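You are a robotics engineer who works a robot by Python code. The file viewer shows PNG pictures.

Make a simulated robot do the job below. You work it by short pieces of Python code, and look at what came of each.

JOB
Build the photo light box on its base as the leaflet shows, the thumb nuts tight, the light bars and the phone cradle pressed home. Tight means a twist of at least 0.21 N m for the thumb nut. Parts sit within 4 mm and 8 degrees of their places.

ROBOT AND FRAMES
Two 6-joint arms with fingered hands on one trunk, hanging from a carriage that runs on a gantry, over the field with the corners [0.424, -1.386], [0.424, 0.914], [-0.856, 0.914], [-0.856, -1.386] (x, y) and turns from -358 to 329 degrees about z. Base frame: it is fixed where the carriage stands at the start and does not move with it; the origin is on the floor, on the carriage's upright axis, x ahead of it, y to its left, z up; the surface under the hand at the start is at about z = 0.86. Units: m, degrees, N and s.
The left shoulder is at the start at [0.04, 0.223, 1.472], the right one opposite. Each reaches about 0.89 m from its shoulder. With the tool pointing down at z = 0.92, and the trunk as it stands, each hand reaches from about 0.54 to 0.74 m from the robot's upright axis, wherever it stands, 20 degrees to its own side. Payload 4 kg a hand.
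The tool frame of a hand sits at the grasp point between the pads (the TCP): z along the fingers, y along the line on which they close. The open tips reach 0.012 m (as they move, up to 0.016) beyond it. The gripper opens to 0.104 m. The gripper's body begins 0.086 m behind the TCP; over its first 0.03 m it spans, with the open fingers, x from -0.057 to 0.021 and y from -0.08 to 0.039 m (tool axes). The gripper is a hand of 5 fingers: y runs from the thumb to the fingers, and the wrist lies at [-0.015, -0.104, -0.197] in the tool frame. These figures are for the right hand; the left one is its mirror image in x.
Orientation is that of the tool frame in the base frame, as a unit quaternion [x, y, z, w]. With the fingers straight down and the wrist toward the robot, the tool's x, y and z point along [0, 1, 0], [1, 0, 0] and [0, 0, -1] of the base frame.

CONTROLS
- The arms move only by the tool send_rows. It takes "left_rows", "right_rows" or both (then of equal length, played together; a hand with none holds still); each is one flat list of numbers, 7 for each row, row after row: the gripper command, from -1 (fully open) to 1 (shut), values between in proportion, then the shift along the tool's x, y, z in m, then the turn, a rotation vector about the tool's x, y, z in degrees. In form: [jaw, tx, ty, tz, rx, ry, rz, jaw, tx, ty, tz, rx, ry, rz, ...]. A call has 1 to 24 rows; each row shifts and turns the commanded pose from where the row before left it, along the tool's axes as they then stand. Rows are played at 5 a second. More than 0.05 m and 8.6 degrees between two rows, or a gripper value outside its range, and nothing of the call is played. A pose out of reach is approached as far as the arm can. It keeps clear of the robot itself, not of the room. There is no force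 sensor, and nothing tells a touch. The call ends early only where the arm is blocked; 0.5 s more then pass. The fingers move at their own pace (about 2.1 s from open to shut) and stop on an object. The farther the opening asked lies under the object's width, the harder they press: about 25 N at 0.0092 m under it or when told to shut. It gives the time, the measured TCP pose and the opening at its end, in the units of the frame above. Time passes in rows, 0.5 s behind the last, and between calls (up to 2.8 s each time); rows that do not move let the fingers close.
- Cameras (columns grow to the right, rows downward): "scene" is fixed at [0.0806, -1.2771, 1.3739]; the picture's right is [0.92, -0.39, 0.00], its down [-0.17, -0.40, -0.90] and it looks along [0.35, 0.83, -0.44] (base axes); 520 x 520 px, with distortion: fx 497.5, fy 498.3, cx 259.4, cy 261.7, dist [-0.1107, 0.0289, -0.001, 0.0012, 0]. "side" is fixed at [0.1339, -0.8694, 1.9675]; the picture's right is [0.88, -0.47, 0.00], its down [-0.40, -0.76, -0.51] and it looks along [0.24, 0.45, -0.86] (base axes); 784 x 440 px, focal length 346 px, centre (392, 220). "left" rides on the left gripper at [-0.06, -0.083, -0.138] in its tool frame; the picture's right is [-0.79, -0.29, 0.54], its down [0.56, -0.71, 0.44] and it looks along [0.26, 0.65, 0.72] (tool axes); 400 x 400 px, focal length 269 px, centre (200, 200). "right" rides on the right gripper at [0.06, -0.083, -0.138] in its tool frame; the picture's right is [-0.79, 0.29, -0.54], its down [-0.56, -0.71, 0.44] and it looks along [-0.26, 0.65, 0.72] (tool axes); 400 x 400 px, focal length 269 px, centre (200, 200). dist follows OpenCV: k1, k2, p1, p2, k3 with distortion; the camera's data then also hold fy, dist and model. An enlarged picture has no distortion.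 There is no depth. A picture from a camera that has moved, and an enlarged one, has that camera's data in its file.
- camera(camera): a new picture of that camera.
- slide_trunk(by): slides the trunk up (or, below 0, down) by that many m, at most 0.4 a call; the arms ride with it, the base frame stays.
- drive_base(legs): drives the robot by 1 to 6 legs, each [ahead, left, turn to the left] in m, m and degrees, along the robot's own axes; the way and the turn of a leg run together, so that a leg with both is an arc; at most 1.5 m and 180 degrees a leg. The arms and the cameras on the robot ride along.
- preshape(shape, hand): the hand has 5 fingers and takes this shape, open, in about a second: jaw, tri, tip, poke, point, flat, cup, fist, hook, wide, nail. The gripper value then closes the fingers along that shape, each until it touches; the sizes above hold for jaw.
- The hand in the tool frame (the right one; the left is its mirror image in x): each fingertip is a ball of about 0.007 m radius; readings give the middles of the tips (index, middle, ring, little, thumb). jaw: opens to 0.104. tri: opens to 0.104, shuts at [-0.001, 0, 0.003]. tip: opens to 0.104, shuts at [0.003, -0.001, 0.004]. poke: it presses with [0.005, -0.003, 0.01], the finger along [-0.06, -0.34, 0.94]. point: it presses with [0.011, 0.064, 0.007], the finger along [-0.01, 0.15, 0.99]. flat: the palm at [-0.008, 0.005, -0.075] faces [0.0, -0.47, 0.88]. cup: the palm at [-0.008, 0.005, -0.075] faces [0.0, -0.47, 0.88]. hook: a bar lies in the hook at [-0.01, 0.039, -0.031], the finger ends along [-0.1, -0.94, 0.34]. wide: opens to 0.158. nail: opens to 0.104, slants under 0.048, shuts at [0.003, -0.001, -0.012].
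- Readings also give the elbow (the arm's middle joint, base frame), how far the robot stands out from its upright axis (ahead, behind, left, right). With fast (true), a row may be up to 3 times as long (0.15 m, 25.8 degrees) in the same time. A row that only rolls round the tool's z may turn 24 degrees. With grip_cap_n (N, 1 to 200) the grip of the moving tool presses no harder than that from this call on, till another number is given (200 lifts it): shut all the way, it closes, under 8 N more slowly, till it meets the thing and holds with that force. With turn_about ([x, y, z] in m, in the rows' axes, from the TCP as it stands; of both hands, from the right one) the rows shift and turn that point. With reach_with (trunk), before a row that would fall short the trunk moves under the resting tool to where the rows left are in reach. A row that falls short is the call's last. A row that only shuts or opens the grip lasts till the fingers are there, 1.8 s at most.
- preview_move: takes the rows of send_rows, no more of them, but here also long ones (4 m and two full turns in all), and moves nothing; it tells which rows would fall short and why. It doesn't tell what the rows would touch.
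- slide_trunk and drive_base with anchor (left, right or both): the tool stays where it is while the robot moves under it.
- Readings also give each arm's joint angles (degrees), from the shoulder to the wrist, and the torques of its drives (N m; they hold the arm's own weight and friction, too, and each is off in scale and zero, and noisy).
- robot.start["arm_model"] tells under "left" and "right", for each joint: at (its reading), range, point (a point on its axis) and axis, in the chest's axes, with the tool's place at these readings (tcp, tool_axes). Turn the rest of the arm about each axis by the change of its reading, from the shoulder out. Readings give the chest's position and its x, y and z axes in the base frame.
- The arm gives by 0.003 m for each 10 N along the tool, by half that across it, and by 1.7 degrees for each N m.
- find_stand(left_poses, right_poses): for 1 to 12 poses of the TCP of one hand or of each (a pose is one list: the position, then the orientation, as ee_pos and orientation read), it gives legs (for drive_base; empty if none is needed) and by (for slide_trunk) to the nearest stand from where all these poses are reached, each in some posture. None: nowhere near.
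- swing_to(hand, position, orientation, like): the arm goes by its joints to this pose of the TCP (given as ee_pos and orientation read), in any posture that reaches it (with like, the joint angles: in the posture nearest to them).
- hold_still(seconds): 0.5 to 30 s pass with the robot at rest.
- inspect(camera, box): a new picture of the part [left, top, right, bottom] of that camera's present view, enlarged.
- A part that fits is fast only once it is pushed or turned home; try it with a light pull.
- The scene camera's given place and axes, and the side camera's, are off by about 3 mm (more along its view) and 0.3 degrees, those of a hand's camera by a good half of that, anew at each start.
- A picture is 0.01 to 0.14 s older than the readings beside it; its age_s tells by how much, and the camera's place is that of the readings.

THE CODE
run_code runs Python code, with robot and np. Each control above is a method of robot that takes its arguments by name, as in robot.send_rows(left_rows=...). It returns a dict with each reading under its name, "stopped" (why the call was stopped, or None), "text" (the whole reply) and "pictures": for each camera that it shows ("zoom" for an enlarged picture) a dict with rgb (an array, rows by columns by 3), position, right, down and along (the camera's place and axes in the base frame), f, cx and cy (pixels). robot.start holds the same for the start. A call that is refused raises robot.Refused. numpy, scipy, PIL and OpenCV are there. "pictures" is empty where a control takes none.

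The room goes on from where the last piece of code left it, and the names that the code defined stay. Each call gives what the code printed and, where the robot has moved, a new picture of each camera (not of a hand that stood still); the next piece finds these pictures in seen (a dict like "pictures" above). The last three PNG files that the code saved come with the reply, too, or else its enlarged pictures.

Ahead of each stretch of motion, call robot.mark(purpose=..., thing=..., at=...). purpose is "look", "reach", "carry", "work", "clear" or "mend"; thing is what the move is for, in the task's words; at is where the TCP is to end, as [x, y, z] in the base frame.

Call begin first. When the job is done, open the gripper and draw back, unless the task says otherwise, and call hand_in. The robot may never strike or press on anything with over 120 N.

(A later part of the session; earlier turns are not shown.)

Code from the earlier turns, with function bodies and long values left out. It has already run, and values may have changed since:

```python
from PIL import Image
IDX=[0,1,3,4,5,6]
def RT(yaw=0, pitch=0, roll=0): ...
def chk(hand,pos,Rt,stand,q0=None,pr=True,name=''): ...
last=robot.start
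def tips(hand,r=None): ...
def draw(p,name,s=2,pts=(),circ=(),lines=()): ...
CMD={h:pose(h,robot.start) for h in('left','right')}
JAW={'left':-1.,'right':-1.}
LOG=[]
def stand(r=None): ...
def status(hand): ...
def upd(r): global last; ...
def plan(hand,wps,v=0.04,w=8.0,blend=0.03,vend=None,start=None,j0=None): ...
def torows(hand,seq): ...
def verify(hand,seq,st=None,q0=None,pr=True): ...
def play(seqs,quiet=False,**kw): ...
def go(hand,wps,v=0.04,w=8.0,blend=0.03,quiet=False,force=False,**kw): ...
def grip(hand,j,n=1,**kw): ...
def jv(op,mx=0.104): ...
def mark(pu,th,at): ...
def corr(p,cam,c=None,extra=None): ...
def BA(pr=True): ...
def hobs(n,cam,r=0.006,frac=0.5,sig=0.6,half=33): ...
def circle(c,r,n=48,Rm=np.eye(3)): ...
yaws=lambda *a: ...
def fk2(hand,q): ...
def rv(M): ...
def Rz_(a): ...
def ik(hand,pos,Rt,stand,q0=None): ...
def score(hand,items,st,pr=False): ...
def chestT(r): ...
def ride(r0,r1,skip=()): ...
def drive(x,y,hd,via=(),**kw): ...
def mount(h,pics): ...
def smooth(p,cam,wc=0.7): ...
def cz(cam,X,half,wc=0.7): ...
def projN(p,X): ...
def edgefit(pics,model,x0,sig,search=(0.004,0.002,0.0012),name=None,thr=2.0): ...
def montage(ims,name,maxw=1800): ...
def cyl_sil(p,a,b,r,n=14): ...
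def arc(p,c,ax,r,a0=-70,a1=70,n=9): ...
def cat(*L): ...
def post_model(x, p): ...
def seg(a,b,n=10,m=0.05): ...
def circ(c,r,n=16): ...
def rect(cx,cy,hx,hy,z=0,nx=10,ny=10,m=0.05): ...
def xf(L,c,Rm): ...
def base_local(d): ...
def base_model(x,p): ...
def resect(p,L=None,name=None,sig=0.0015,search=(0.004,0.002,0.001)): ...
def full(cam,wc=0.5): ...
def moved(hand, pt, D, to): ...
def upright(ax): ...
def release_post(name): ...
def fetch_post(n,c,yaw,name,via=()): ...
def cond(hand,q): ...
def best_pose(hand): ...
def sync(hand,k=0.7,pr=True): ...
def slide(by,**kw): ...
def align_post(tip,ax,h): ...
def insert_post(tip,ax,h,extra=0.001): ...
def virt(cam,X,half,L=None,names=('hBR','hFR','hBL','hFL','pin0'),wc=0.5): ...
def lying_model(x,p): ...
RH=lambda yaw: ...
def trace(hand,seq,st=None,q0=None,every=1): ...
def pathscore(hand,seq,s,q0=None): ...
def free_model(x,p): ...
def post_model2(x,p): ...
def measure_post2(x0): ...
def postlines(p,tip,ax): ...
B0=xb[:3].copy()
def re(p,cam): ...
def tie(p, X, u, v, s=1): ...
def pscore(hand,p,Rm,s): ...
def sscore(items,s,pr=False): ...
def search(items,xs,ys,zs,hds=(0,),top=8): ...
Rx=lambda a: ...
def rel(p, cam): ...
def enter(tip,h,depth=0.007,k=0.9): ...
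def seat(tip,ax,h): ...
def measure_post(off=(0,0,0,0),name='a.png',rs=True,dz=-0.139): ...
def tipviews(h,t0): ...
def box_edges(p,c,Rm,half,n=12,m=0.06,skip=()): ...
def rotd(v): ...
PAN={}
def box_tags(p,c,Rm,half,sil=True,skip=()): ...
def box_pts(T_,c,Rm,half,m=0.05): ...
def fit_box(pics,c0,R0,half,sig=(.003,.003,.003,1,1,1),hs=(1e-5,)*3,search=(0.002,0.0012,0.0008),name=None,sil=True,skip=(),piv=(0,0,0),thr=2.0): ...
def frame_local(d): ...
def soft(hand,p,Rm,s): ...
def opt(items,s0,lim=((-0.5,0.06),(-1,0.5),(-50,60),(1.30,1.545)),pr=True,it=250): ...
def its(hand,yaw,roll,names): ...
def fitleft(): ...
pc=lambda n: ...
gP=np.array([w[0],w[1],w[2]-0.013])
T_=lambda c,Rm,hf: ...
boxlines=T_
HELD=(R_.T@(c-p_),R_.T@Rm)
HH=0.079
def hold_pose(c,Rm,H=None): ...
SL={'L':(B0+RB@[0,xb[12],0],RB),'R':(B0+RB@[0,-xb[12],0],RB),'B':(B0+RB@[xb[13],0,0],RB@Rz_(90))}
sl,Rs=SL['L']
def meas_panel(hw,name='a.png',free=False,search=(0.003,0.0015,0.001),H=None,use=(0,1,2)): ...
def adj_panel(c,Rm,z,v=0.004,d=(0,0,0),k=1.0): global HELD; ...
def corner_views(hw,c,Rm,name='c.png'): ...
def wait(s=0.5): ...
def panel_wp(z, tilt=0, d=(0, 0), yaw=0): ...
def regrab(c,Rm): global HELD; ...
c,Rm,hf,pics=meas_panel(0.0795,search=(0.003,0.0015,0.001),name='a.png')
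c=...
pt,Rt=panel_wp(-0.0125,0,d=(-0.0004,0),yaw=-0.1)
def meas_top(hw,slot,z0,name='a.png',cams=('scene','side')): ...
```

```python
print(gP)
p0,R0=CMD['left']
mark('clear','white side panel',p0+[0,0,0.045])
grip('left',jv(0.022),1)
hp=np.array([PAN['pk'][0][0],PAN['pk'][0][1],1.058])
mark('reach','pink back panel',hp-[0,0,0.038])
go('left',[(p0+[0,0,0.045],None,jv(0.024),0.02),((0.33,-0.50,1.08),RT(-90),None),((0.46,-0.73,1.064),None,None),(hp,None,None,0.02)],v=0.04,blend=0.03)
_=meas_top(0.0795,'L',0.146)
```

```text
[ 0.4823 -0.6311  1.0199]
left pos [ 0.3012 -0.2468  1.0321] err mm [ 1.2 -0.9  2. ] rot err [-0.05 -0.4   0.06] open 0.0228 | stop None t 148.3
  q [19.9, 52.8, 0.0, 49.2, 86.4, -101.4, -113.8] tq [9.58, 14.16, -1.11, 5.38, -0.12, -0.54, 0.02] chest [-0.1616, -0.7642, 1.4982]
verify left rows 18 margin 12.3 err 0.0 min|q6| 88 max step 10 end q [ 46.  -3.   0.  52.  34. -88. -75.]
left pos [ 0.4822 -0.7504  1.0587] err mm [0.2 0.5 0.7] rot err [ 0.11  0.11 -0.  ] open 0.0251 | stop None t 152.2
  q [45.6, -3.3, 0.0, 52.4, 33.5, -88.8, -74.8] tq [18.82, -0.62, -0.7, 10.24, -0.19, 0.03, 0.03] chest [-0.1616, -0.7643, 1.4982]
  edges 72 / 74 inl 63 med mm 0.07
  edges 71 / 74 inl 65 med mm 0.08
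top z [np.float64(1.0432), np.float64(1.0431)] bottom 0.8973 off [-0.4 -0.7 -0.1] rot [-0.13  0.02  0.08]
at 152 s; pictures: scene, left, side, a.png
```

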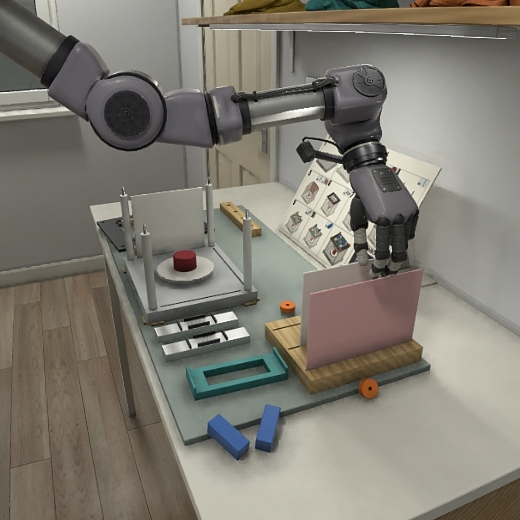

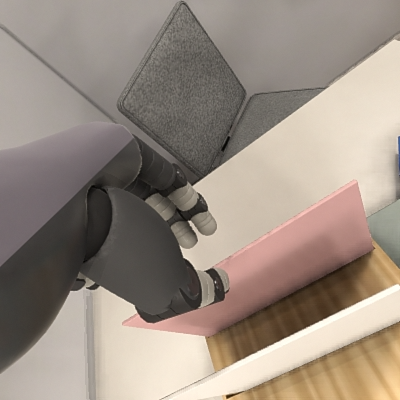

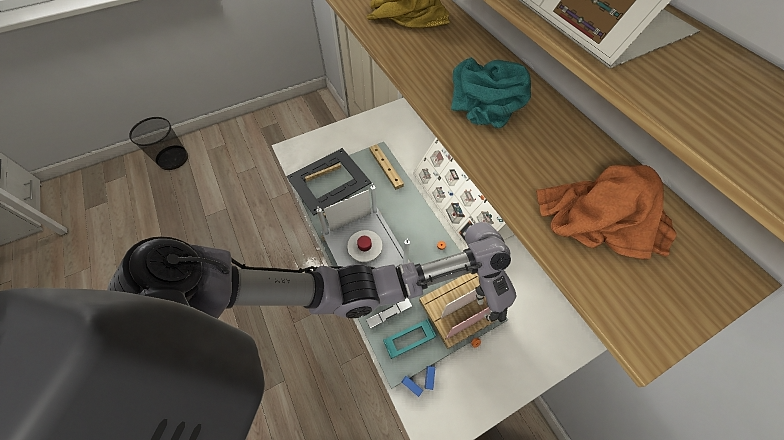

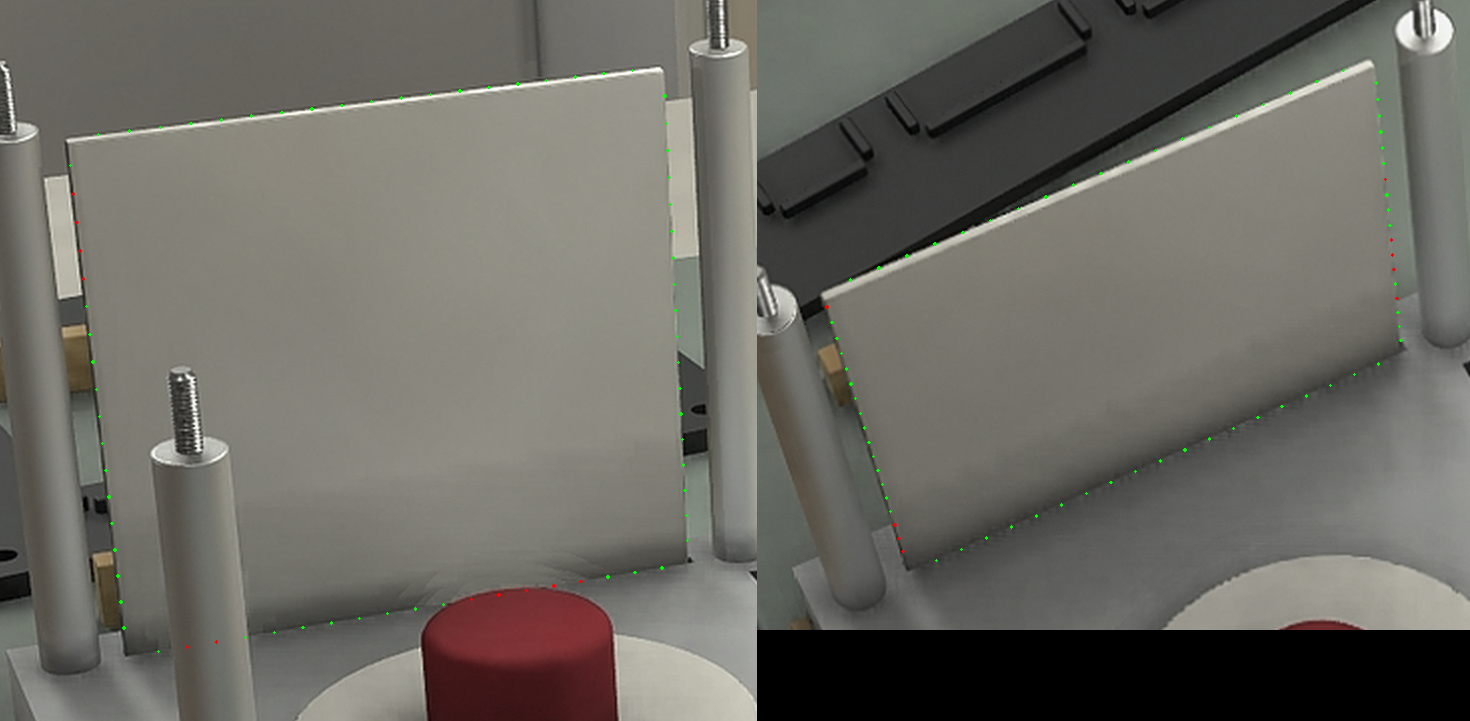

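```python
H0=(np.array([0.0012,-0.0045,0.0655]),RT(-90).T@rotd([3.8,0,3.8]))
print(H0[1],HELD[1])
cpk=PAN['pk'][0]-[0,0,HH]
gp,gR=hold_pose(cpk,np.eye(3),H0); print(gp)
mark('reach','pink back panel',gp)
go('left',[(gp,gR,jv(0.018))],v=0.012,w=2)
grip('left',1.0,2,grip_cap_n=18)
print(tips('left') if 'tips' in globals() else '')
mark('carry','pink back panel',SL['B'][0]+[0,0,0.133])
go('left',[(gp+[0,0,0.037],None,None)],v=0.01)
HELD=H0
```

```text
[[ 0.9978 -0.0662  0.0022]
 [-0.0662 -0.9956  0.0662]
 [-0.0022 -0.0662 -0.9978]] [[ 0.9968 -0.0803 -0.006 ]
 [-0.0796 -0.9939  0.0757]
 [-0.012  -0.075  -0.9971]]
[ 0.4807 -0.751   1.0194]
verify left rows 5 margin 19.8 err 0.0 min|q6| 81 max step 5 end q [ 50.  -2.   0.  36.  40. -81. -86.]
left pos [ 0.4821 -0.7521  1.0228] err mm [ 1.4 -1.1  3.4] rot err [-0.09  0.12  0.13] open 0.019 | stop None t 153.6
  q [49.8, -1.6, 0.0, 37.1, 39.8, -82.1, -85.7] tq [19.77, 0.59, -0.81, 9.2, 0.0, -0.23, 0.11] chest [-0.1615, -0.7642, 1.4982]
left pos [ 0.481  -0.7522  1.0212] err mm [ 0.3 -1.2  1.8] rot err [-0.09  0.12  0.01] open 0.0 | stop None t 155.5
  q [49.9, -1.6, 0.0, 36.8, 39.8, -81.9, -85.8] tq [19.8, 0.21, -1.01, 9.39, 0.01, -0.08, 0.03] chest [-0.1617, -0.7642, 1.4982]
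[[ 0.4742 -0.759   1.0178]
 [ 0.4903 -0.7587  1.0196]
 [ 0.5074 -0.7426  1.0831]
 [ 0.5244 -0.7406  1.0869]
 [ 0.4809 -0.7462  1.0193]]
verify left rows 5 margin 21.2 err 0.0 min|q6| 82 max step 4 end q [ 47.  -2.   0.  48.  39. -89. -80.]
left pos [ 0.4815 -0.7511  1.0593] err mm [ 0.8 -0.1  2.9] rot err [-0.1   0.    0.02] open 0.0003 | stop None t 157.0
  q [47.0, -1.8, 0.0, 49.0, 39.2, -89.1, -79.8] tq [20.41, -0.11, -0.95, 9.61, 0.05, -0.14, 0.06] chest [-0.1616, -0.7642, 1.4982]
at 157 s; pictures: scene, left, side
```

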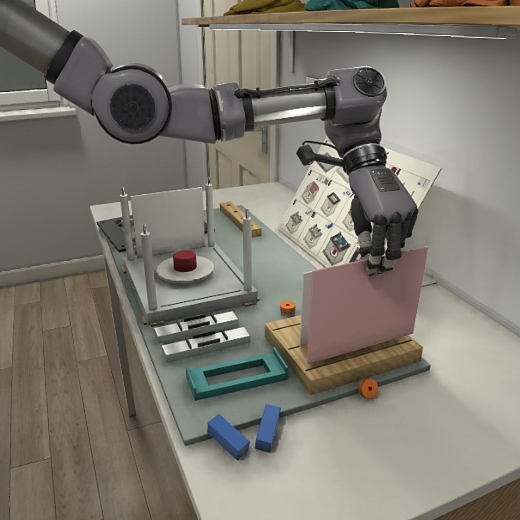

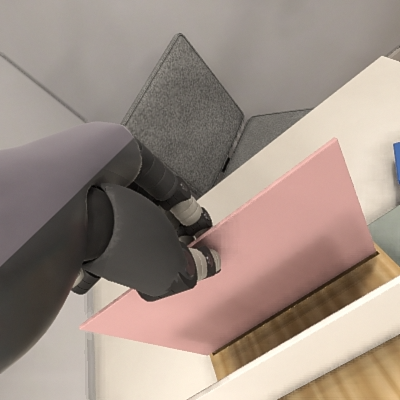

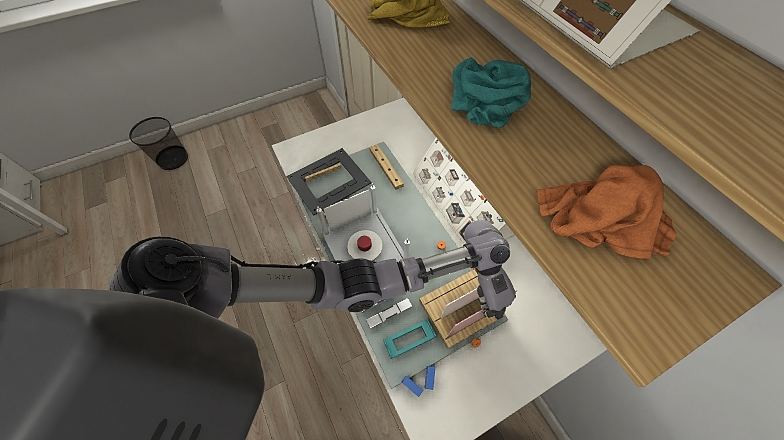

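```python
p_,R_=CMD['left']; c0=p_+R_@HELD[0]+[0,0,0.001]; R0=R_@HELD[1]
pics=[cz('scene',c0,85),cz('side',c0,45),cz('left',c0,190,0.5)]
c,Rm,hf=fit_box(pics,c0,R0,[0.0993,0.0015,HH],sig=(.002,.002,.002,1,1,1.5),search=(0.004,0.002,0.001),name='a.png')
print(c,np.degrees(rv(Rm)),c[2]-HH)
regrab(c,Rm); print(HELD)
sl,Rs=SL['B']
def pw(x,y,zb,yaw): return hold_pose([x,y,zb+HH],Rz_(yaw))
wps=[pw(0.39,-0.756,0.922,0),pw(0.285,-0.745,0.945,12),pw(0.30,-0.62,0.966,82),pw(0.345,-0.46,0.966,90),pw(0.355,-0.3612,0.962,90),hold_pose(sl+[0,0,0.012+HH],Rs)]
wps=[pw(0.39,-0.756,0.922,0),pw(0.285,-0.745,0.945,12),pw(0.30,-0.62,0.966,82),pw(0.345,-0.47,0.966,90),pw(0.345,-0.3612,0.962,90),hold_pose(sl+[-0.035,0,0.045+HH],Rs)+(None,0.02),hold_pose(sl+[0,0,0.012+HH],Rs)+(None,0.015)]
seq=plan('left',wps,v=0.035,w=7,blend=0.04); verify('left',seq)
def clear_panel(seq,hw,obs):
    worst={}
    for p,R,j in seq:
        cc=p+R@HELD[0]; RR=R@HELD[1]
        P_=np.array([cc+RR@[a*hw,0,b*HH] for a in np.linspace(-1,1,41) for b in np.linspace(-1,1,17)])
        for k,f in obs.items(): worst[k]=min(worst.get(k,9),f(P_).min())
    print({k:round(float(v)*1e3,1) for k,v in worst.items()})
def dcyl(x,y,r,zt): return lambda P_:np.hypot(np.maximum(np.hypot(P_[:,0]-x,P_[:,1]-y)-r,0),np.maximum(P_[:,2]-zt,0))
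def dbox(lo,hi): return lambda P_:np.linalg.norm(np.maximum(np.maximum(np.array(lo)-P_,P_-np.array(hi)),0),axis=1)
OBS={'pFL':dcyl(.208,-.246,.0075,1.066),'pBL':dcyl(.398,-.246,.0075,1.066),'pFR':dcyl(.208,-.476,.0075,1.066),'pBR':dcyl(.398,-.476,.0075,1.066),'knob':dcyl(.303,-.361,.023,.9415),'disc':dcyl(.303,-.361,.056,.9125),'w1':dbox((.223,-.248,.89),(.383,-.244,1.044)),'w2':dbox((.402,-.693,.89),(.562,-.689,1.033)),'rack':dbox((.377,-.776,.86),(.587,-.607,.8997)),'batt':dbox((.2,-.86,.86),(.32,-.66,.905))}
clear_panel(seq,0.0993,OBS)
print([np.round(s[0],3).tolist() for s in seq])
```

```text
edges 83 / 86 inl 80 med mm 0.1
  edges 56 / 86 inl 51 med mm 0.11
  edges 81 / 86 inl 78 med mm 0.09
[ 0.4833 -0.7508  0.9898] [ 0.9961 -0.3686  0.0234] 0.910797944232159
(array([ 0.0024, -0.0048,  0.0665]), array([[ 0.9978, -0.0666, -0.0031],
       [-0.0661, -0.9943,  0.0839],
       [-0.0086, -0.0836, -0.9965]]))
verify left rows 29 margin 9.2 err 0.0 min|q6| 36 max step 19 end q [ -9.  44.   0. 102.  31. -50.  20.]
{'pFL': 132.8, 'pBL': 8.4, 'pFR': 105.7, 'pBR': 8.0, 'knob': 27.9, 'disc': 25.1, 'w1': 13.9, 'w2': 16.4, 'rack': 12.7, 'batt': 16.6}
[[0.464, -0.752, 1.058], [0.43, -0.753, 1.063], [0.396, -0.754, 1.067], [0.362, -0.752, 1.073], [0.328, -0.749, 1.081], [0.297, -0.739, 1.089], [0.29, -0.73, 1.092], [0.288, -0.721, 1.094], [0.287, -0.71, 1.096], [0.289, -0.698, 1.099], [0.29, -0.686, 1.101], [0.292, -0.674, 1.103], [0.293, -0.662, 1.105], [0.295, -0.65, 1.107], [0.297, -0.638, 1.108], [0.3, -0.626, 1.11], [0.306, -0.601, 1.111], [0.315, -0.568, 1.112], [0.325, -0.535, 1.112], [0.335, -0.502, 1.112], [0.342, -0.468, 1.111], [0.344, -0.434, 1.11], [0.344, -0.4, 1.109], [0.346, -0.366, 1.105], [0.359, -0.363, 1.091], [0.37, -0.363, 1.08], [0.381, -0.363, 1.07], [0.391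, -0.363, 1.06], [0.397, -0.363, 1.055]]
at 157 s; pictures: a.png
```

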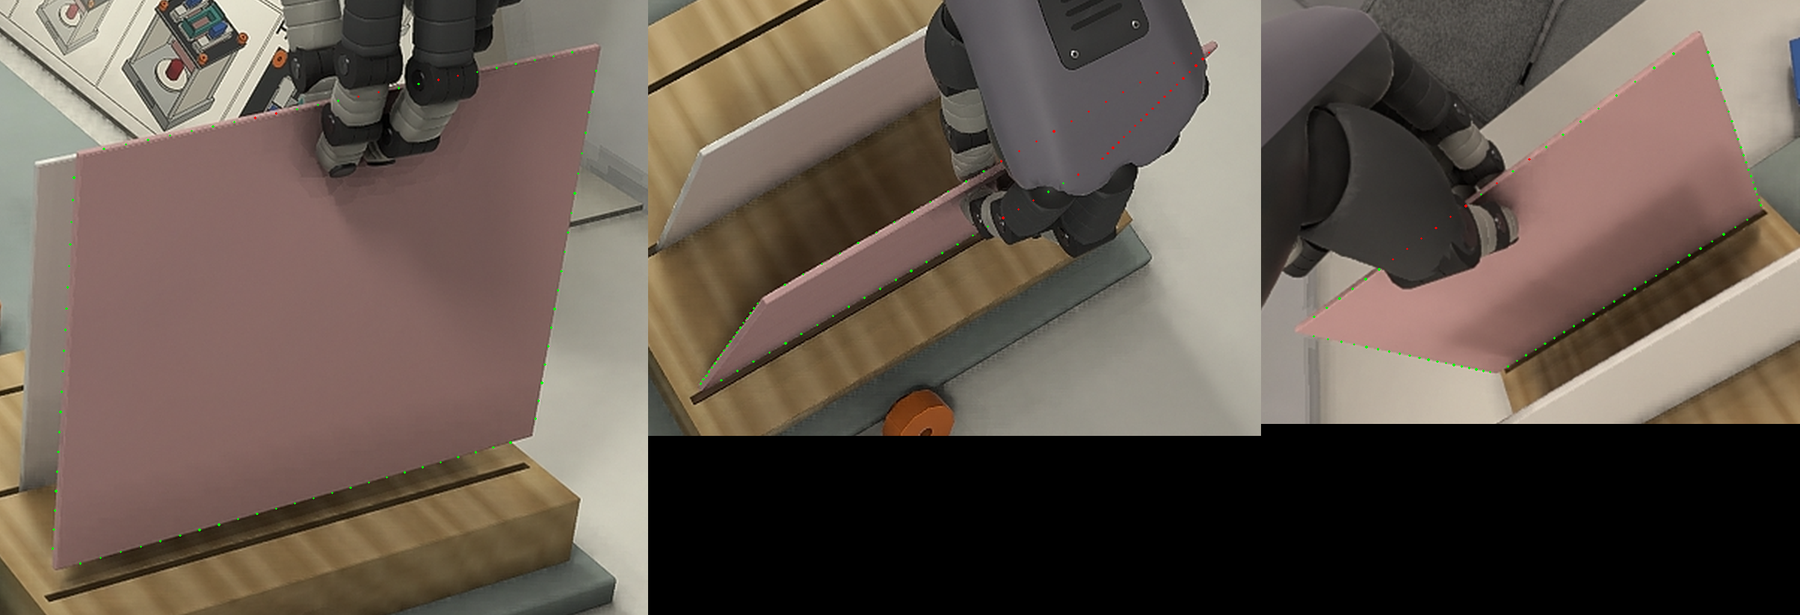

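```python
q=np.array(last['left_joint angles']); qs=[]
for p,R,j in seq:
    q,e,mg=chk('left',p,R,stand(),q,pr=False); qs.append(np.round(q[IDX]).astype(int).tolist())
print(qs)
mark('carry','pink back panel',SL['B'][0]+[0,0,0.133])
play({'left':seq})
wait(0.6)
c,Rm,hf,pics=meas_panel(0.0993)
```

```text
[[42, -2, 58, 39, -92, -77], [35, -3, 71, 38, -97, -73], [29, -4, 82, 38, -101, -70], [22, -6, 94, 36, -103, -66], [16, -8, 104, 34, -105, -61], [10, -9, 113, 31, -106, -58], [7, -9, 118, 29, -104, -53], [4, -10, 121, 26, -101, -49], [2, -10, 123, 23, -98, -44], [1, -10, 125, 20, -95, -40], [-1, -10, 127, 16, -93, -35], [-2, -10, 128, 12, -90, -31], [-3, -11, 129, 8, -88, -26], [-4, -12, 129, 3, -86, -21], [-5, -13, 129, -2, -84, -16], [-5, -13, 129, -7, -82, -11], [-5, -7, 129, -5, -82, -4], [-6, 3, 129, 1, -81, 4], [-7, 13, 128, 6, -79, 12], [-9, 23, 127, 11, -75, 19], [-12, 33, 125, 16, -70, 27], [-17, 45, 123, 21, -61, 34], [-24, 58, 120, 24, -50, 44], [-34, 73, 115, 21, -36, 60], [-24, 60, 113, 28, -43, 40], [-18, 54, 110, 30, -47, 32], [-14, 50, 107, 30, -49, 27], [-10, 46, 104, 31, -50, 22], [-9, 44, 102, 31, -50, 20]]
left pos [ 0.342  -0.6717  1.0567] err mm [ -54.7 -308.4    1.7] rot err [ -0.05  -0.09 -26.07] open 0.0003 | stop None t 161.9
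  q [0.4, -10.4, 0.0, 114.5, 4.7, -75.6, -22.0] tq [8.94, -1.5, -0.67, 10.11, -0.5, 0.74, -0.01] chest [-0.1617, -0.7642, 1.4982]
  edges 9 / 292 inl 7 med mm 0.19
  resect shift mm [-1.74  2.26 -0.6 ]
  edges 45 / 86 inl 34 med mm 0.23
  edges 40 / 86 inl 36 med mm 0.03
  edges 18 / 86 inl 12 med mm 0.17
  edges 19 / 86 inl 11 med mm 0.22
ends along/across/up mm [[-96.3, -1.2, 9.7], [102.3, -1.8, 7.1]] rot [ 0.45  0.77 -0.18] [0.0993 0.0015 0.079 ]
at 162 s; pictures: scene, left, side, b.png, a.png
```

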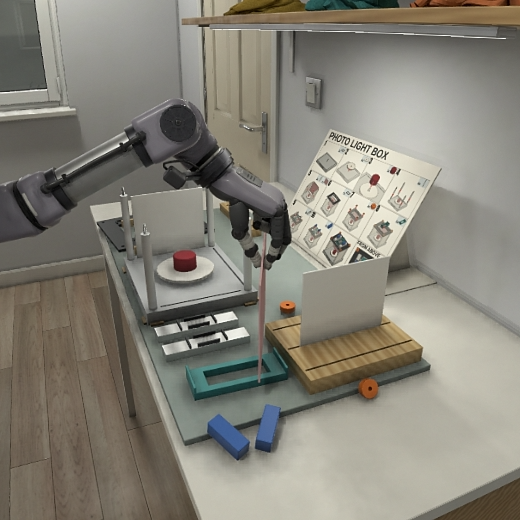

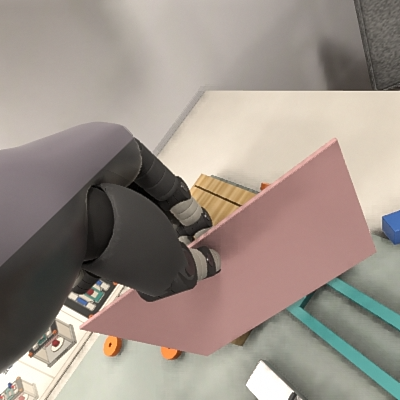

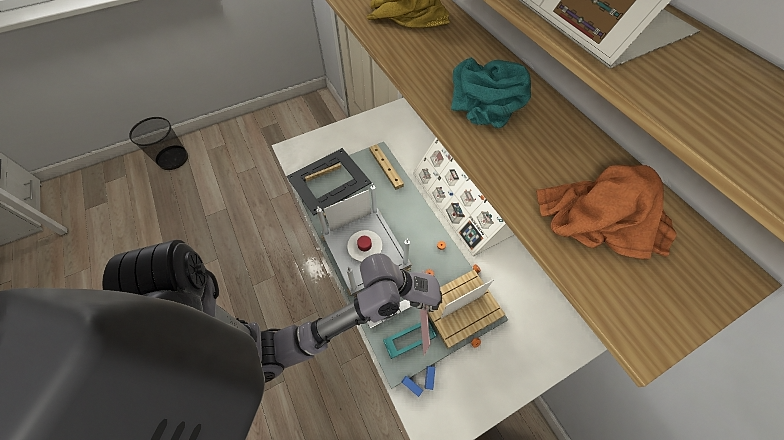

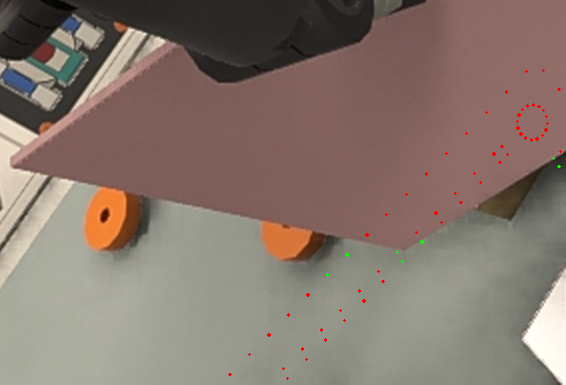

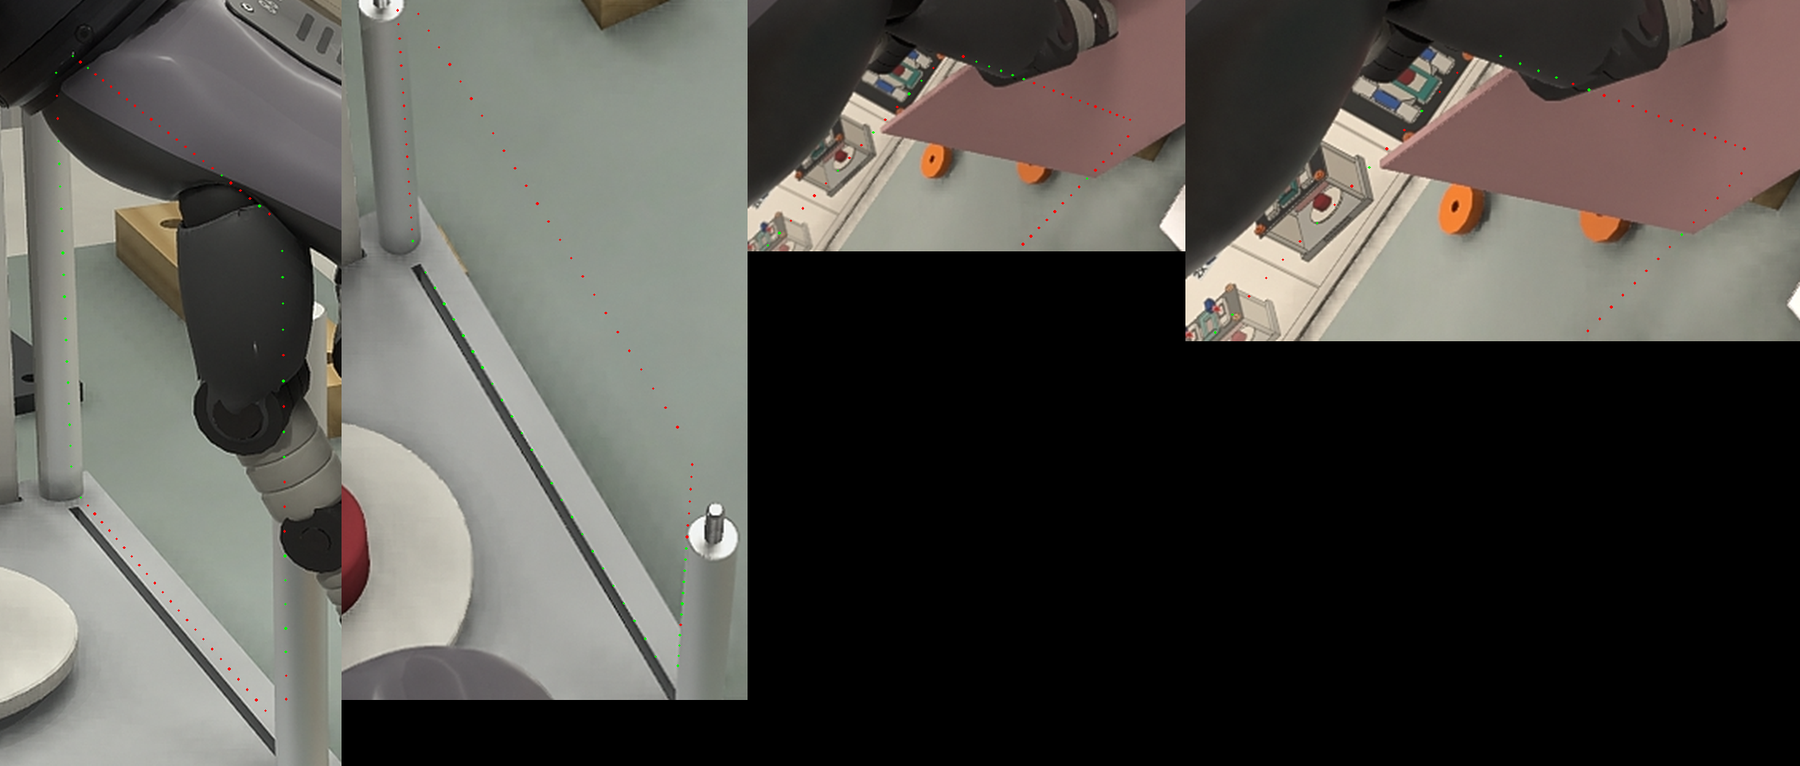

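```python
for r in LOG[-3:-1]: print(r['stopped'], r['text'][:900],'\n---')
print(set(k for r in LOG for k in r))
print([ (i,r['text'][:200]) for i,r in enumerate(LOG) if not r['text'].startswith('clock')][-8:])
```

```text
None clock: 160.4
left_ee_pos: [0.2952, -0.654, 1.1087]
left_orientation: [0.864, 0.502, 0.02, 0.039]
left_opening: 0.0003
left_shape: tri
left_fingertips: [[-0.0063, 0.007, 0.0039], [0.0097, 0.0058, 0.002], [0.0278, -0.0057, -0.0651], [0.0439, -0.0067, -0.0712], [-0.0005, -0.0061, 0.0015]]
left_joint angles: [-4.0, -11.7, 0.0, 129.7, 4.2, -86.5, -22.5]
left_joint torques: [7.4, -1.4, -0.54, 9.11, -0.28, 0.77, 0.03]
left_elbow: [-0.0867, -0.6235, 1.1631]
left hand out of reach, approached as far as the arm can: row 15 (row 15: the arm would meet the robot's body; short by 0.012 m and 7.0 degrees)
right_ee_pos: [-0.0429, -1.1563, 0.9309]
right_orientation: [0.87, 0.492, 0.001, -0.001]
right_opening: 0.0494
right_shape: tri
right_fingertips: [[0.0077, 0.0329, 0.0049], [-0.0104, 0.0317, 0.0041], [-0.0259, -0.0073, -0.0553], [-0.0425, -0.0097, -0.0624], [-0.0003, -0.0324, 0.0031]]
right_joint ang 
---
None clock: 161.9
left_ee_pos: [0.342, -0.6717, 1.0567]
left_orientation: [0.865, 0.5, 0.02, 0.038]
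left_opening: 0.0003
left_shape: tri
left_fingertips: [[-0.0063, 0.007, 0.0039], [0.0097, 0.0058, 0.002], [0.0278, -0.0057, -0.0651], [0.0439, -0.0067, -0.0712], [-0.0005, -0.0061, 0.0015]]
left_joint angles: [0.4, -10.4, 0.0, 114.5, 4.7, -75.6, -22.0]
left_joint torques: [8.94, -1.5, -0.67, 10.11, -0.5, 0.74, -0.01]
left_elbow: [-0.0578, -0.6211, 1.1604]
right_ee_pos: [-0.0429, -1.1561, 0.9308]
right_orientation: [0.87, 0.492, 0.001, -0.001]
right_opening: 0.0494
right_shape: tri
right_fingertips: [[0.0077, 0.0329, 0.0049], [-0.0104, 0.0317, 0.0041], [-0.0259, -0.0073, -0.0553], [-0.0425, -0.0097, -0.0624], [-0.0003, -0.0324, 0.0031]]
right_joint angles: [-50.3, 15.4, 0.0, 114.8, -18.7, -33.6, 47.6]
right_joint torques: [-5.21, 3.73, 0.21, 6.91, -0.92, 0.44, -0.01]
right_elbow: [-0.416, -1.037 
---
{'right_ee_pos', 'right_joint torques', 'stopped', 'left_opening', 'left hand out of reach, approached as far as the arm can', 'clock', 'right_fingertips', 'trunk travel left (down, up)', 'right_opening', 'left_shape', 'stands out', 'robot x, y, heading', 'right_joint angles', 'right_shape', 'left_fingertips', "left joints allow a turn about the tool's z of", 'chest position', 'right_orientation', 'left_elbow', 'left_ee_pos', 'chest axes', 'right_elbow', 'left_joint torques', 'left_joint angles', "right joints allow a turn about the tool's z of", 'text', 'left_orientation'}
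[]
at 162 s; pictures: none, as the robot has not moved
```

```python
def short(r): return [f'{k}: {v}' for k,v in r.items() if 'out of reach' in k]
def play(seqs,quiet=False,**kw):
    n=max(len(s) for s in seqs.values())
    seqs={h:s+[s[-1]]*(n-len(s)) for h,s in seqs.items()}
    for i in range(0,n,24):
        a={h+'_rows':torows(h,s[i:i+24]) for h,s in seqs.items()}
        r=upd(robot.send_rows(**a,**kw))
        for h,s in seqs.items(): CMD[h]=(s[i:i+24][-1][0],s[i:i+24][-1][1]); JAW[h]=s[i:i+24][-1][2]
        if r['stopped'] or short(r):
            for h in seqs: sync(h,1.0); status(h)
            raise RuntimeError('STOPPED %s %s'%(r['stopped'],short(r)))
    if not quiet:
        for h in seqs: status(h)
    return r
def preview(seqs,pr=False):
    n=max(len(s) for s in seqs.values()); seqs={h:s+[s[-1]]*(n-len(s)) for h,s in seqs.items()}
    idx=np.unique(np.round(np.linspace(0,n-1,min(n,24))).astype(int))
    r=robot.preview_move(**{h+'_rows':torows(h,[s[i] for i in idx]) for h,s in seqs.items()})
    if pr: print(r['text'][:700])
    return r
sync('left',1.0)
wps=[pw(0.39,-0.575,0.94,66),pw(0.428,-0.47,0.945,80),pw(0.43,-0.3612,0.94,90),hold_pose(sl+[0.022,0,0.03+HH],Rs)+(None,0.02),hold_pose(sl+[0,0,0.012+HH],Rs)+(None,0.015)]
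seq=plan('left',wps,v=0.03,w=7,blend=0.04); verify('left',seq); clear_panel(seq,0.0993,OBS)
r=preview({'left':seq},True)
print([np.round(s[0],3).tolist() for s in seq])
```

```text
sync left [[-54.9, -308.5, 1.7], [-55.2, -308.6, 2.5], [-54.5, -308.6, 2.9]] [  0.03  -0.27 -25.95]
verify left rows 15 margin 15.7 err 0.0 min|q6| 50 max step 6 end q [ -9.  44.   0. 102.  31. -50.  20.]
{'pFL': 182.9, 'pBL': 8.4, 'pFR': 182.7, 'pBR': 8.0, 'knob': 71.7, 'disc': 38.7, 'w1': 20.3, 'w2': 58.5, 'rack': 16.1, 'batt': 10.4}
every row is in reach
left fingertips at the last pose, as now bent (base frame): [[0.403, -0.37, 1.052], [0.404, -0.354, 1.053], [0.389, -0.336, 1.119], [0.387, -0.32, 1.125], [0.391, -0.363, 1.053]]
[[0.348, -0.659, 1.061], [0.36, -0.634, 1.069], [0.373, -0.609, 1.076], [0.384, -0.583, 1.082], [0.395, -0.556, 1.086], [0.406, -0.529, 1.088], [0.416, -0.502, 1.089], [0.423, -0.474, 1.09], [0.427, -0.445, 1.089], [0.428, -0.416, 1.088], [0.429, -0.387, 1.087], [0.425, -0.363, 1.081], [0.414, -0.363, 1.069], [0.402, -0.363, 1.06], [0.397, -0.363, 1.055]]
at 162 s; pictures: scene, side
```

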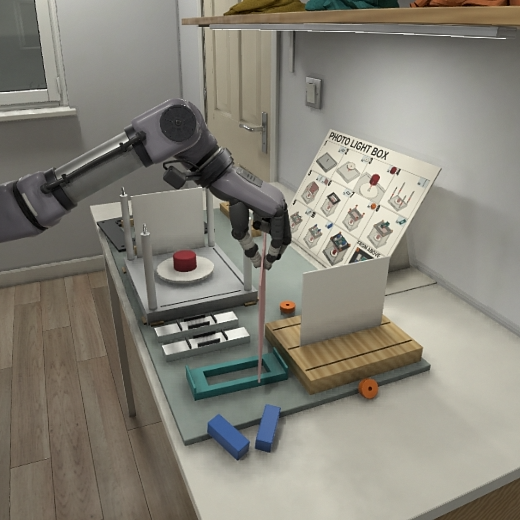

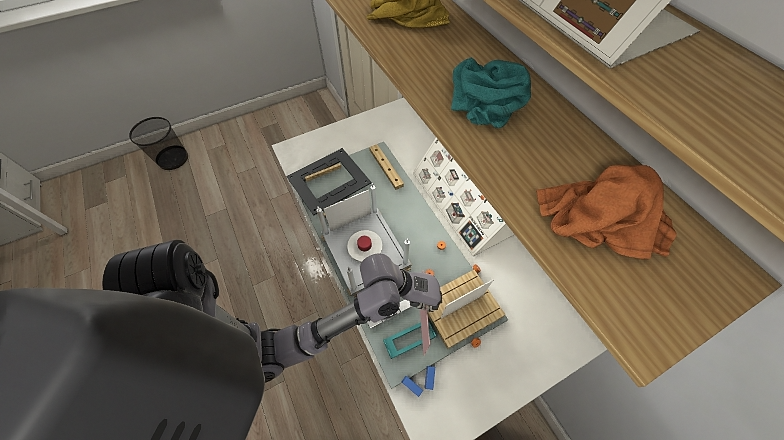

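```python
def go(hand,wps,v=0.04,w=8.0,blend=0.03,quiet=False,force=False,**kw):
    seq=plan(hand,wps,v,w,blend); ok,_=verify(hand,seq,pr=not quiet)
    r=preview({hand:seq})
    if not force and (not ok or not r['text'].startswith('every row is in reach')): print(r['text'][:600]); raise RuntimeError('unreachable')
    return play({hand:seq},quiet,**kw)
mark('carry','pink back panel',SL['B'][0]+[0,0,0.133])
play({'left':seq})
wait(0.6)
c,Rm,hf,pics=meas_panel(0.0993)
```

```text
left pos [ 0.3974 -0.3631  1.0549] err mm [ 0.7  0.2 -0.1] rot err [ 0.18 -0.06 -0.1 ] open 0.0002 | stop None t 165.9
  q [-8.6, 44.3, 0.0, 101.9, 30.4, -49.9, 20.1] tq [8.19, 10.04, -0.72, 7.53, -0.87, 0.5, -0.02] chest [-0.1616, -0.7643, 1.4982]
  edges 82 / 292 inl 71 med mm 0.13
  resect shift mm [-1.54 -1.68  5.91]
  edges 78 / 86 inl 55 med mm 0.26
  edges 73 / 86 inl 42 med mm 0.3
  edges 61 / 86 inl 58 med mm 0.1
  edges 49 / 86 inl 48 med mm 0.18
ends along/across/up mm [[-96.3, -0.4, 9.2], [102.3, -0.1, 9.8]] rot [ 0.78 -0.16  0.09] [0.0993 0.0015 0.079 ]
at 166 s; pictures: scene, left, side, b.png, a.png
```

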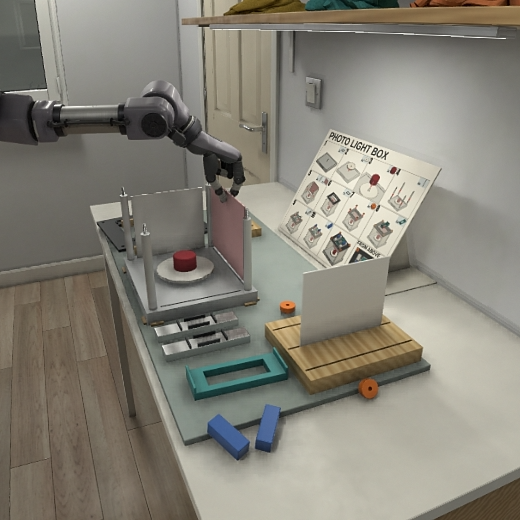

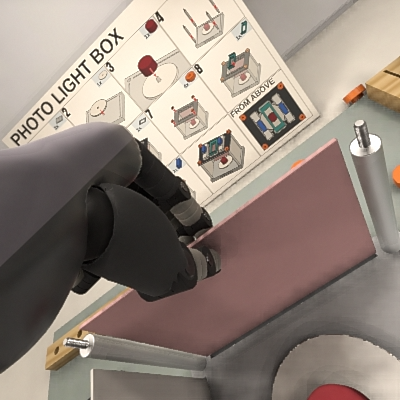

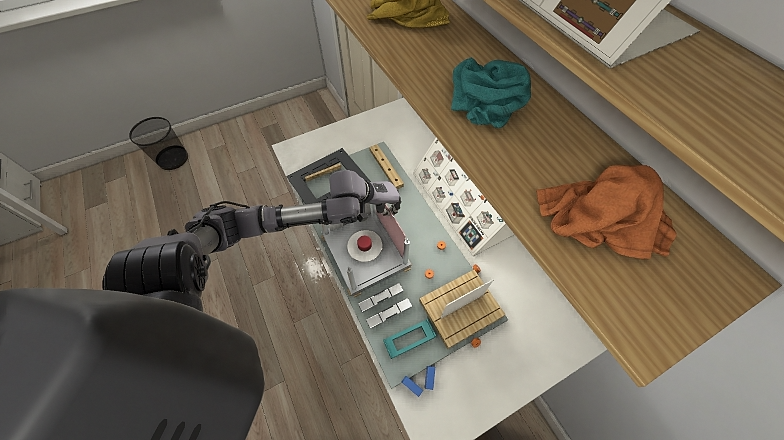

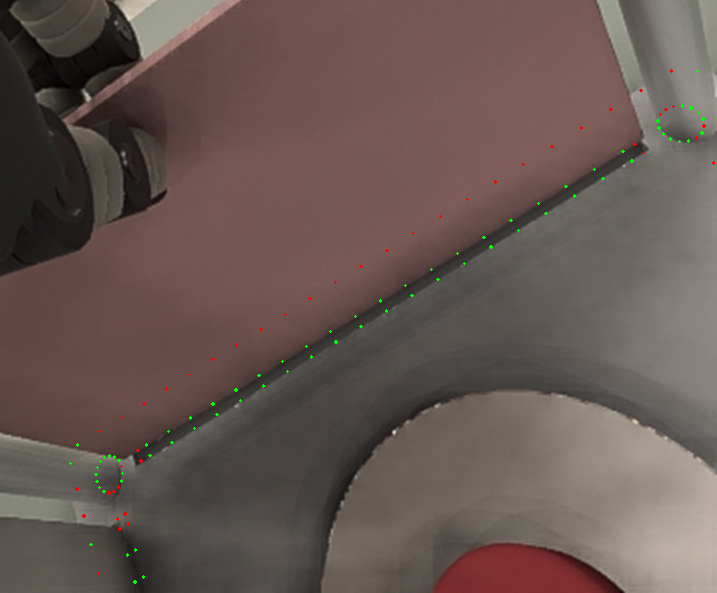

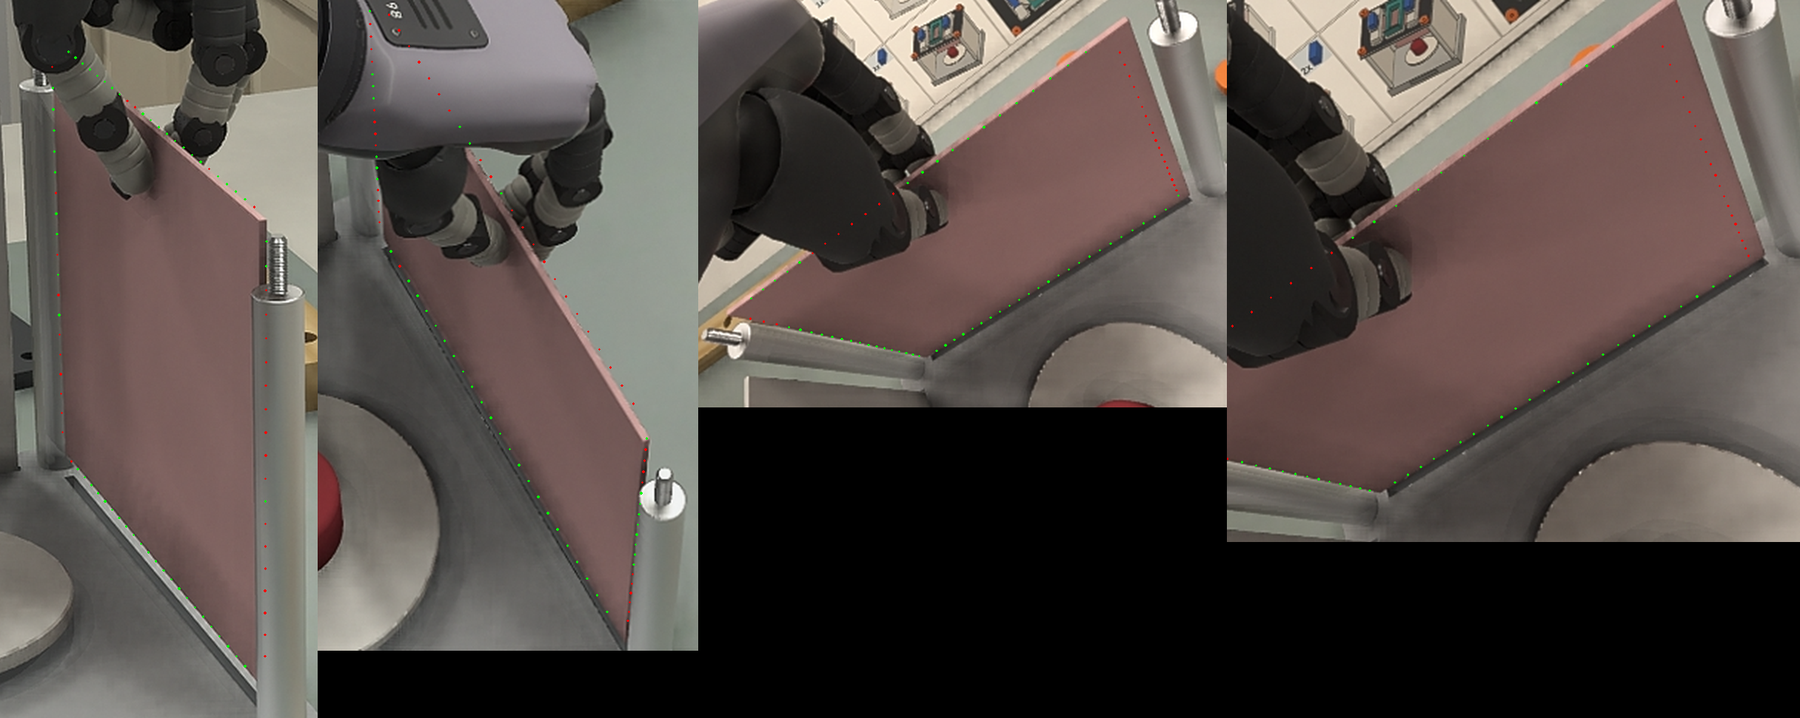

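```python
p_,R_=CMD['left']; c0=p_+R_@HELD[0]; R0=R_@HELD[1]
pf=[cz('scene',c0,62),cz('side',c0,36)]
c,Rm,hf=fit_box(pf,c0,R0,[0.0993,0.0015,HH],sig=(.002,.002,.002,1,1,1.5),search=(0.003,0.0015,0.001),name='a.png')
def ends(c,Rm,hw): print('ends along/across/up mm',[np.round(Rs.T@(c+Rm@[a*hw,0,-HH]-sl)*1e3,1).tolist() for a in(-1,1)],'rot',np.round(np.degrees(rv(Rs.T@Rm)),2))
ends(c,Rm,0.0993)
f=cz('left',c0,190,0.5)
c2,Rm2,hf=fit_box([f],c0,R0,[0.0993,0.0015,HH],sig=(.002,.002,.002,1,1,1.5),search=(0.003,0.0015,0.001))
ends(c2,Rm2,0.0993)
f2=cz('left',c0-[0.04,0,HH],140,0.5)
draw(f2,'b.png',2,lines=boxlines(sl-[0,0,0.0001],Rs,[0.1005,0.0019,0.0001])+[circle(B0*[1,1,0]+[0,0,0.9125],0.055),circle(B0*[1,1,0]+[0,0,0.9415],0.02)])
```

```text
edges 80 / 86 inl 61 med mm 0.2
  edges 76 / 86 inl 69 med mm 0.17
ends along/across/up mm [[-99.9, -0.0, 9.6], [98.7, -0.4, 10.3]] rot [-0.5  -0.21 -0.11]
  edges 80 / 86 inl 77 med mm 0.09
ends along/across/up mm [[-99.9, 0.3, 9.6], [98.7, 0.3, 9.6]] rot [-0.24 -0.01  0.  ]
at 166 s; pictures: a.png, b.png
```

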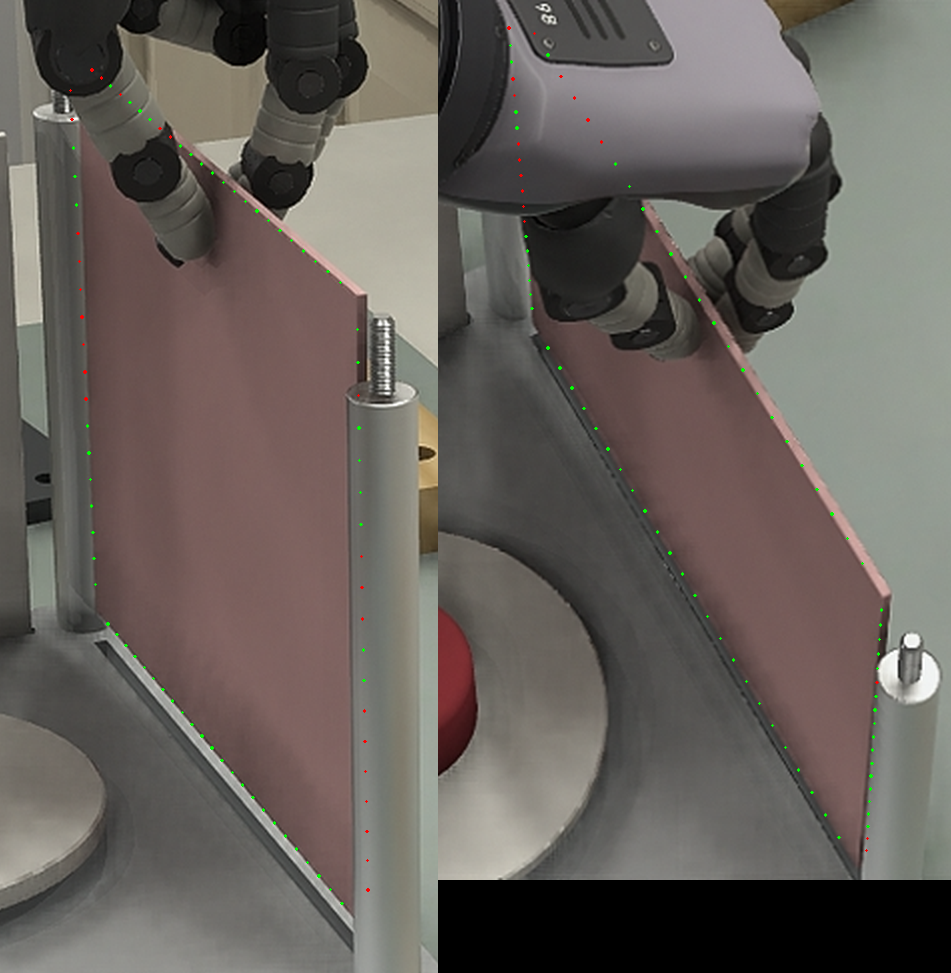

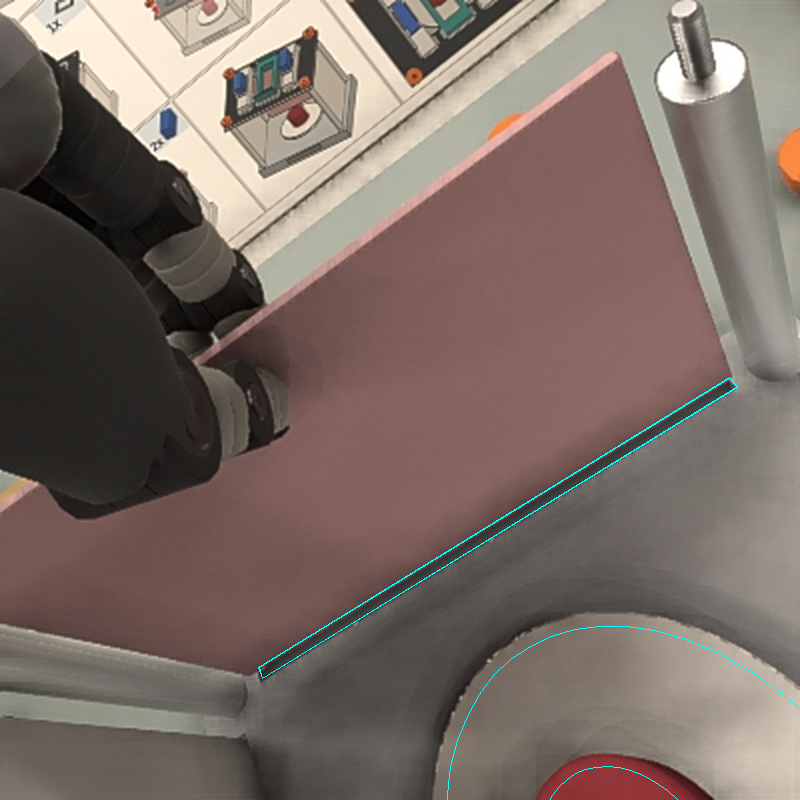

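```python
def meas2(hw,name='a.png'):
    p_,R_=CMD['left']; c0=p_+R_@HELD[0]; R0=R_@HELD[1]
    f=cz('left',c0,190,0.5); f2=cz('left',c0-[0,0,HH],130,0.5); f2['position']=f['position']; 
    for k in('right','down','along'): f2[k]=f[k]
    s=-np.sign((Rs.T@(f['position']-sl))[1])*-1
    L=xf(seg((-hw,s*0.0019,0),(hw,s*0.0019,0),30),sl,Rs)
    x=edgefit([f2],lambda x,p:(L[0]+Rs@[0,x[0],0],L[1]),[0],[0.001],search=(0.0012,0.0008)); print('slot near edge offset in hand cam mm',x*1e3)
    c2,Rm2,hf=fit_box([f,f2],c0,R0,[hw,0.0015,HH],sig=(.002,.002,.002,1,1,1.5),search=(0.002,0.0012,0.0008))
    c2=c2-Rs@[0,x[0],0]; ends(c2,Rm2,hw)
    pf=[cz('scene',c0,62),cz('side',c0,36)]
    c,Rm,hf=fit_box(pf,c2,Rm2,[hw,0.0015,HH],sig=(.001,.001,.001,.2,.2,.2),search=(0.0012,0.0008),name=name); ends(c,Rm,hw)
    global pics; pics=pf+[f,f2]
    return c,Rm,c2,Rm2
adj_panel((c+c2)/2,Rm2,0.002,v=0.003); wait(0.8)
c,Rm,c2,Rm2=meas2(0.0993); corner_views(0.0993,c,Rm)
```

```text
edges 30 / 30 inl 30 med mm 0.08
slot near edge offset in hand cam mm [0.4549]
  edges 81 / 86 inl 76 med mm 0.1
  edges 68 / 86 inl 63 med mm 0.04
ends along/across/up mm [[-99.1, -0.4, 4.4], [99.5, -1.1, 3.1]] rot [-0.47  0.36 -0.19]
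  edges 79 / 86 inl 72 med mm 0.12
  edges 78 / 86 inl 72 med mm 0.11
ends along/across/up mm [[-99.3, -1.5, 3.2], [99.3, -1.7, 3.1]] rot [-0.78  0.04 -0.04]
at 168 s; pictures: scene, left, side, a.png, c.png
```

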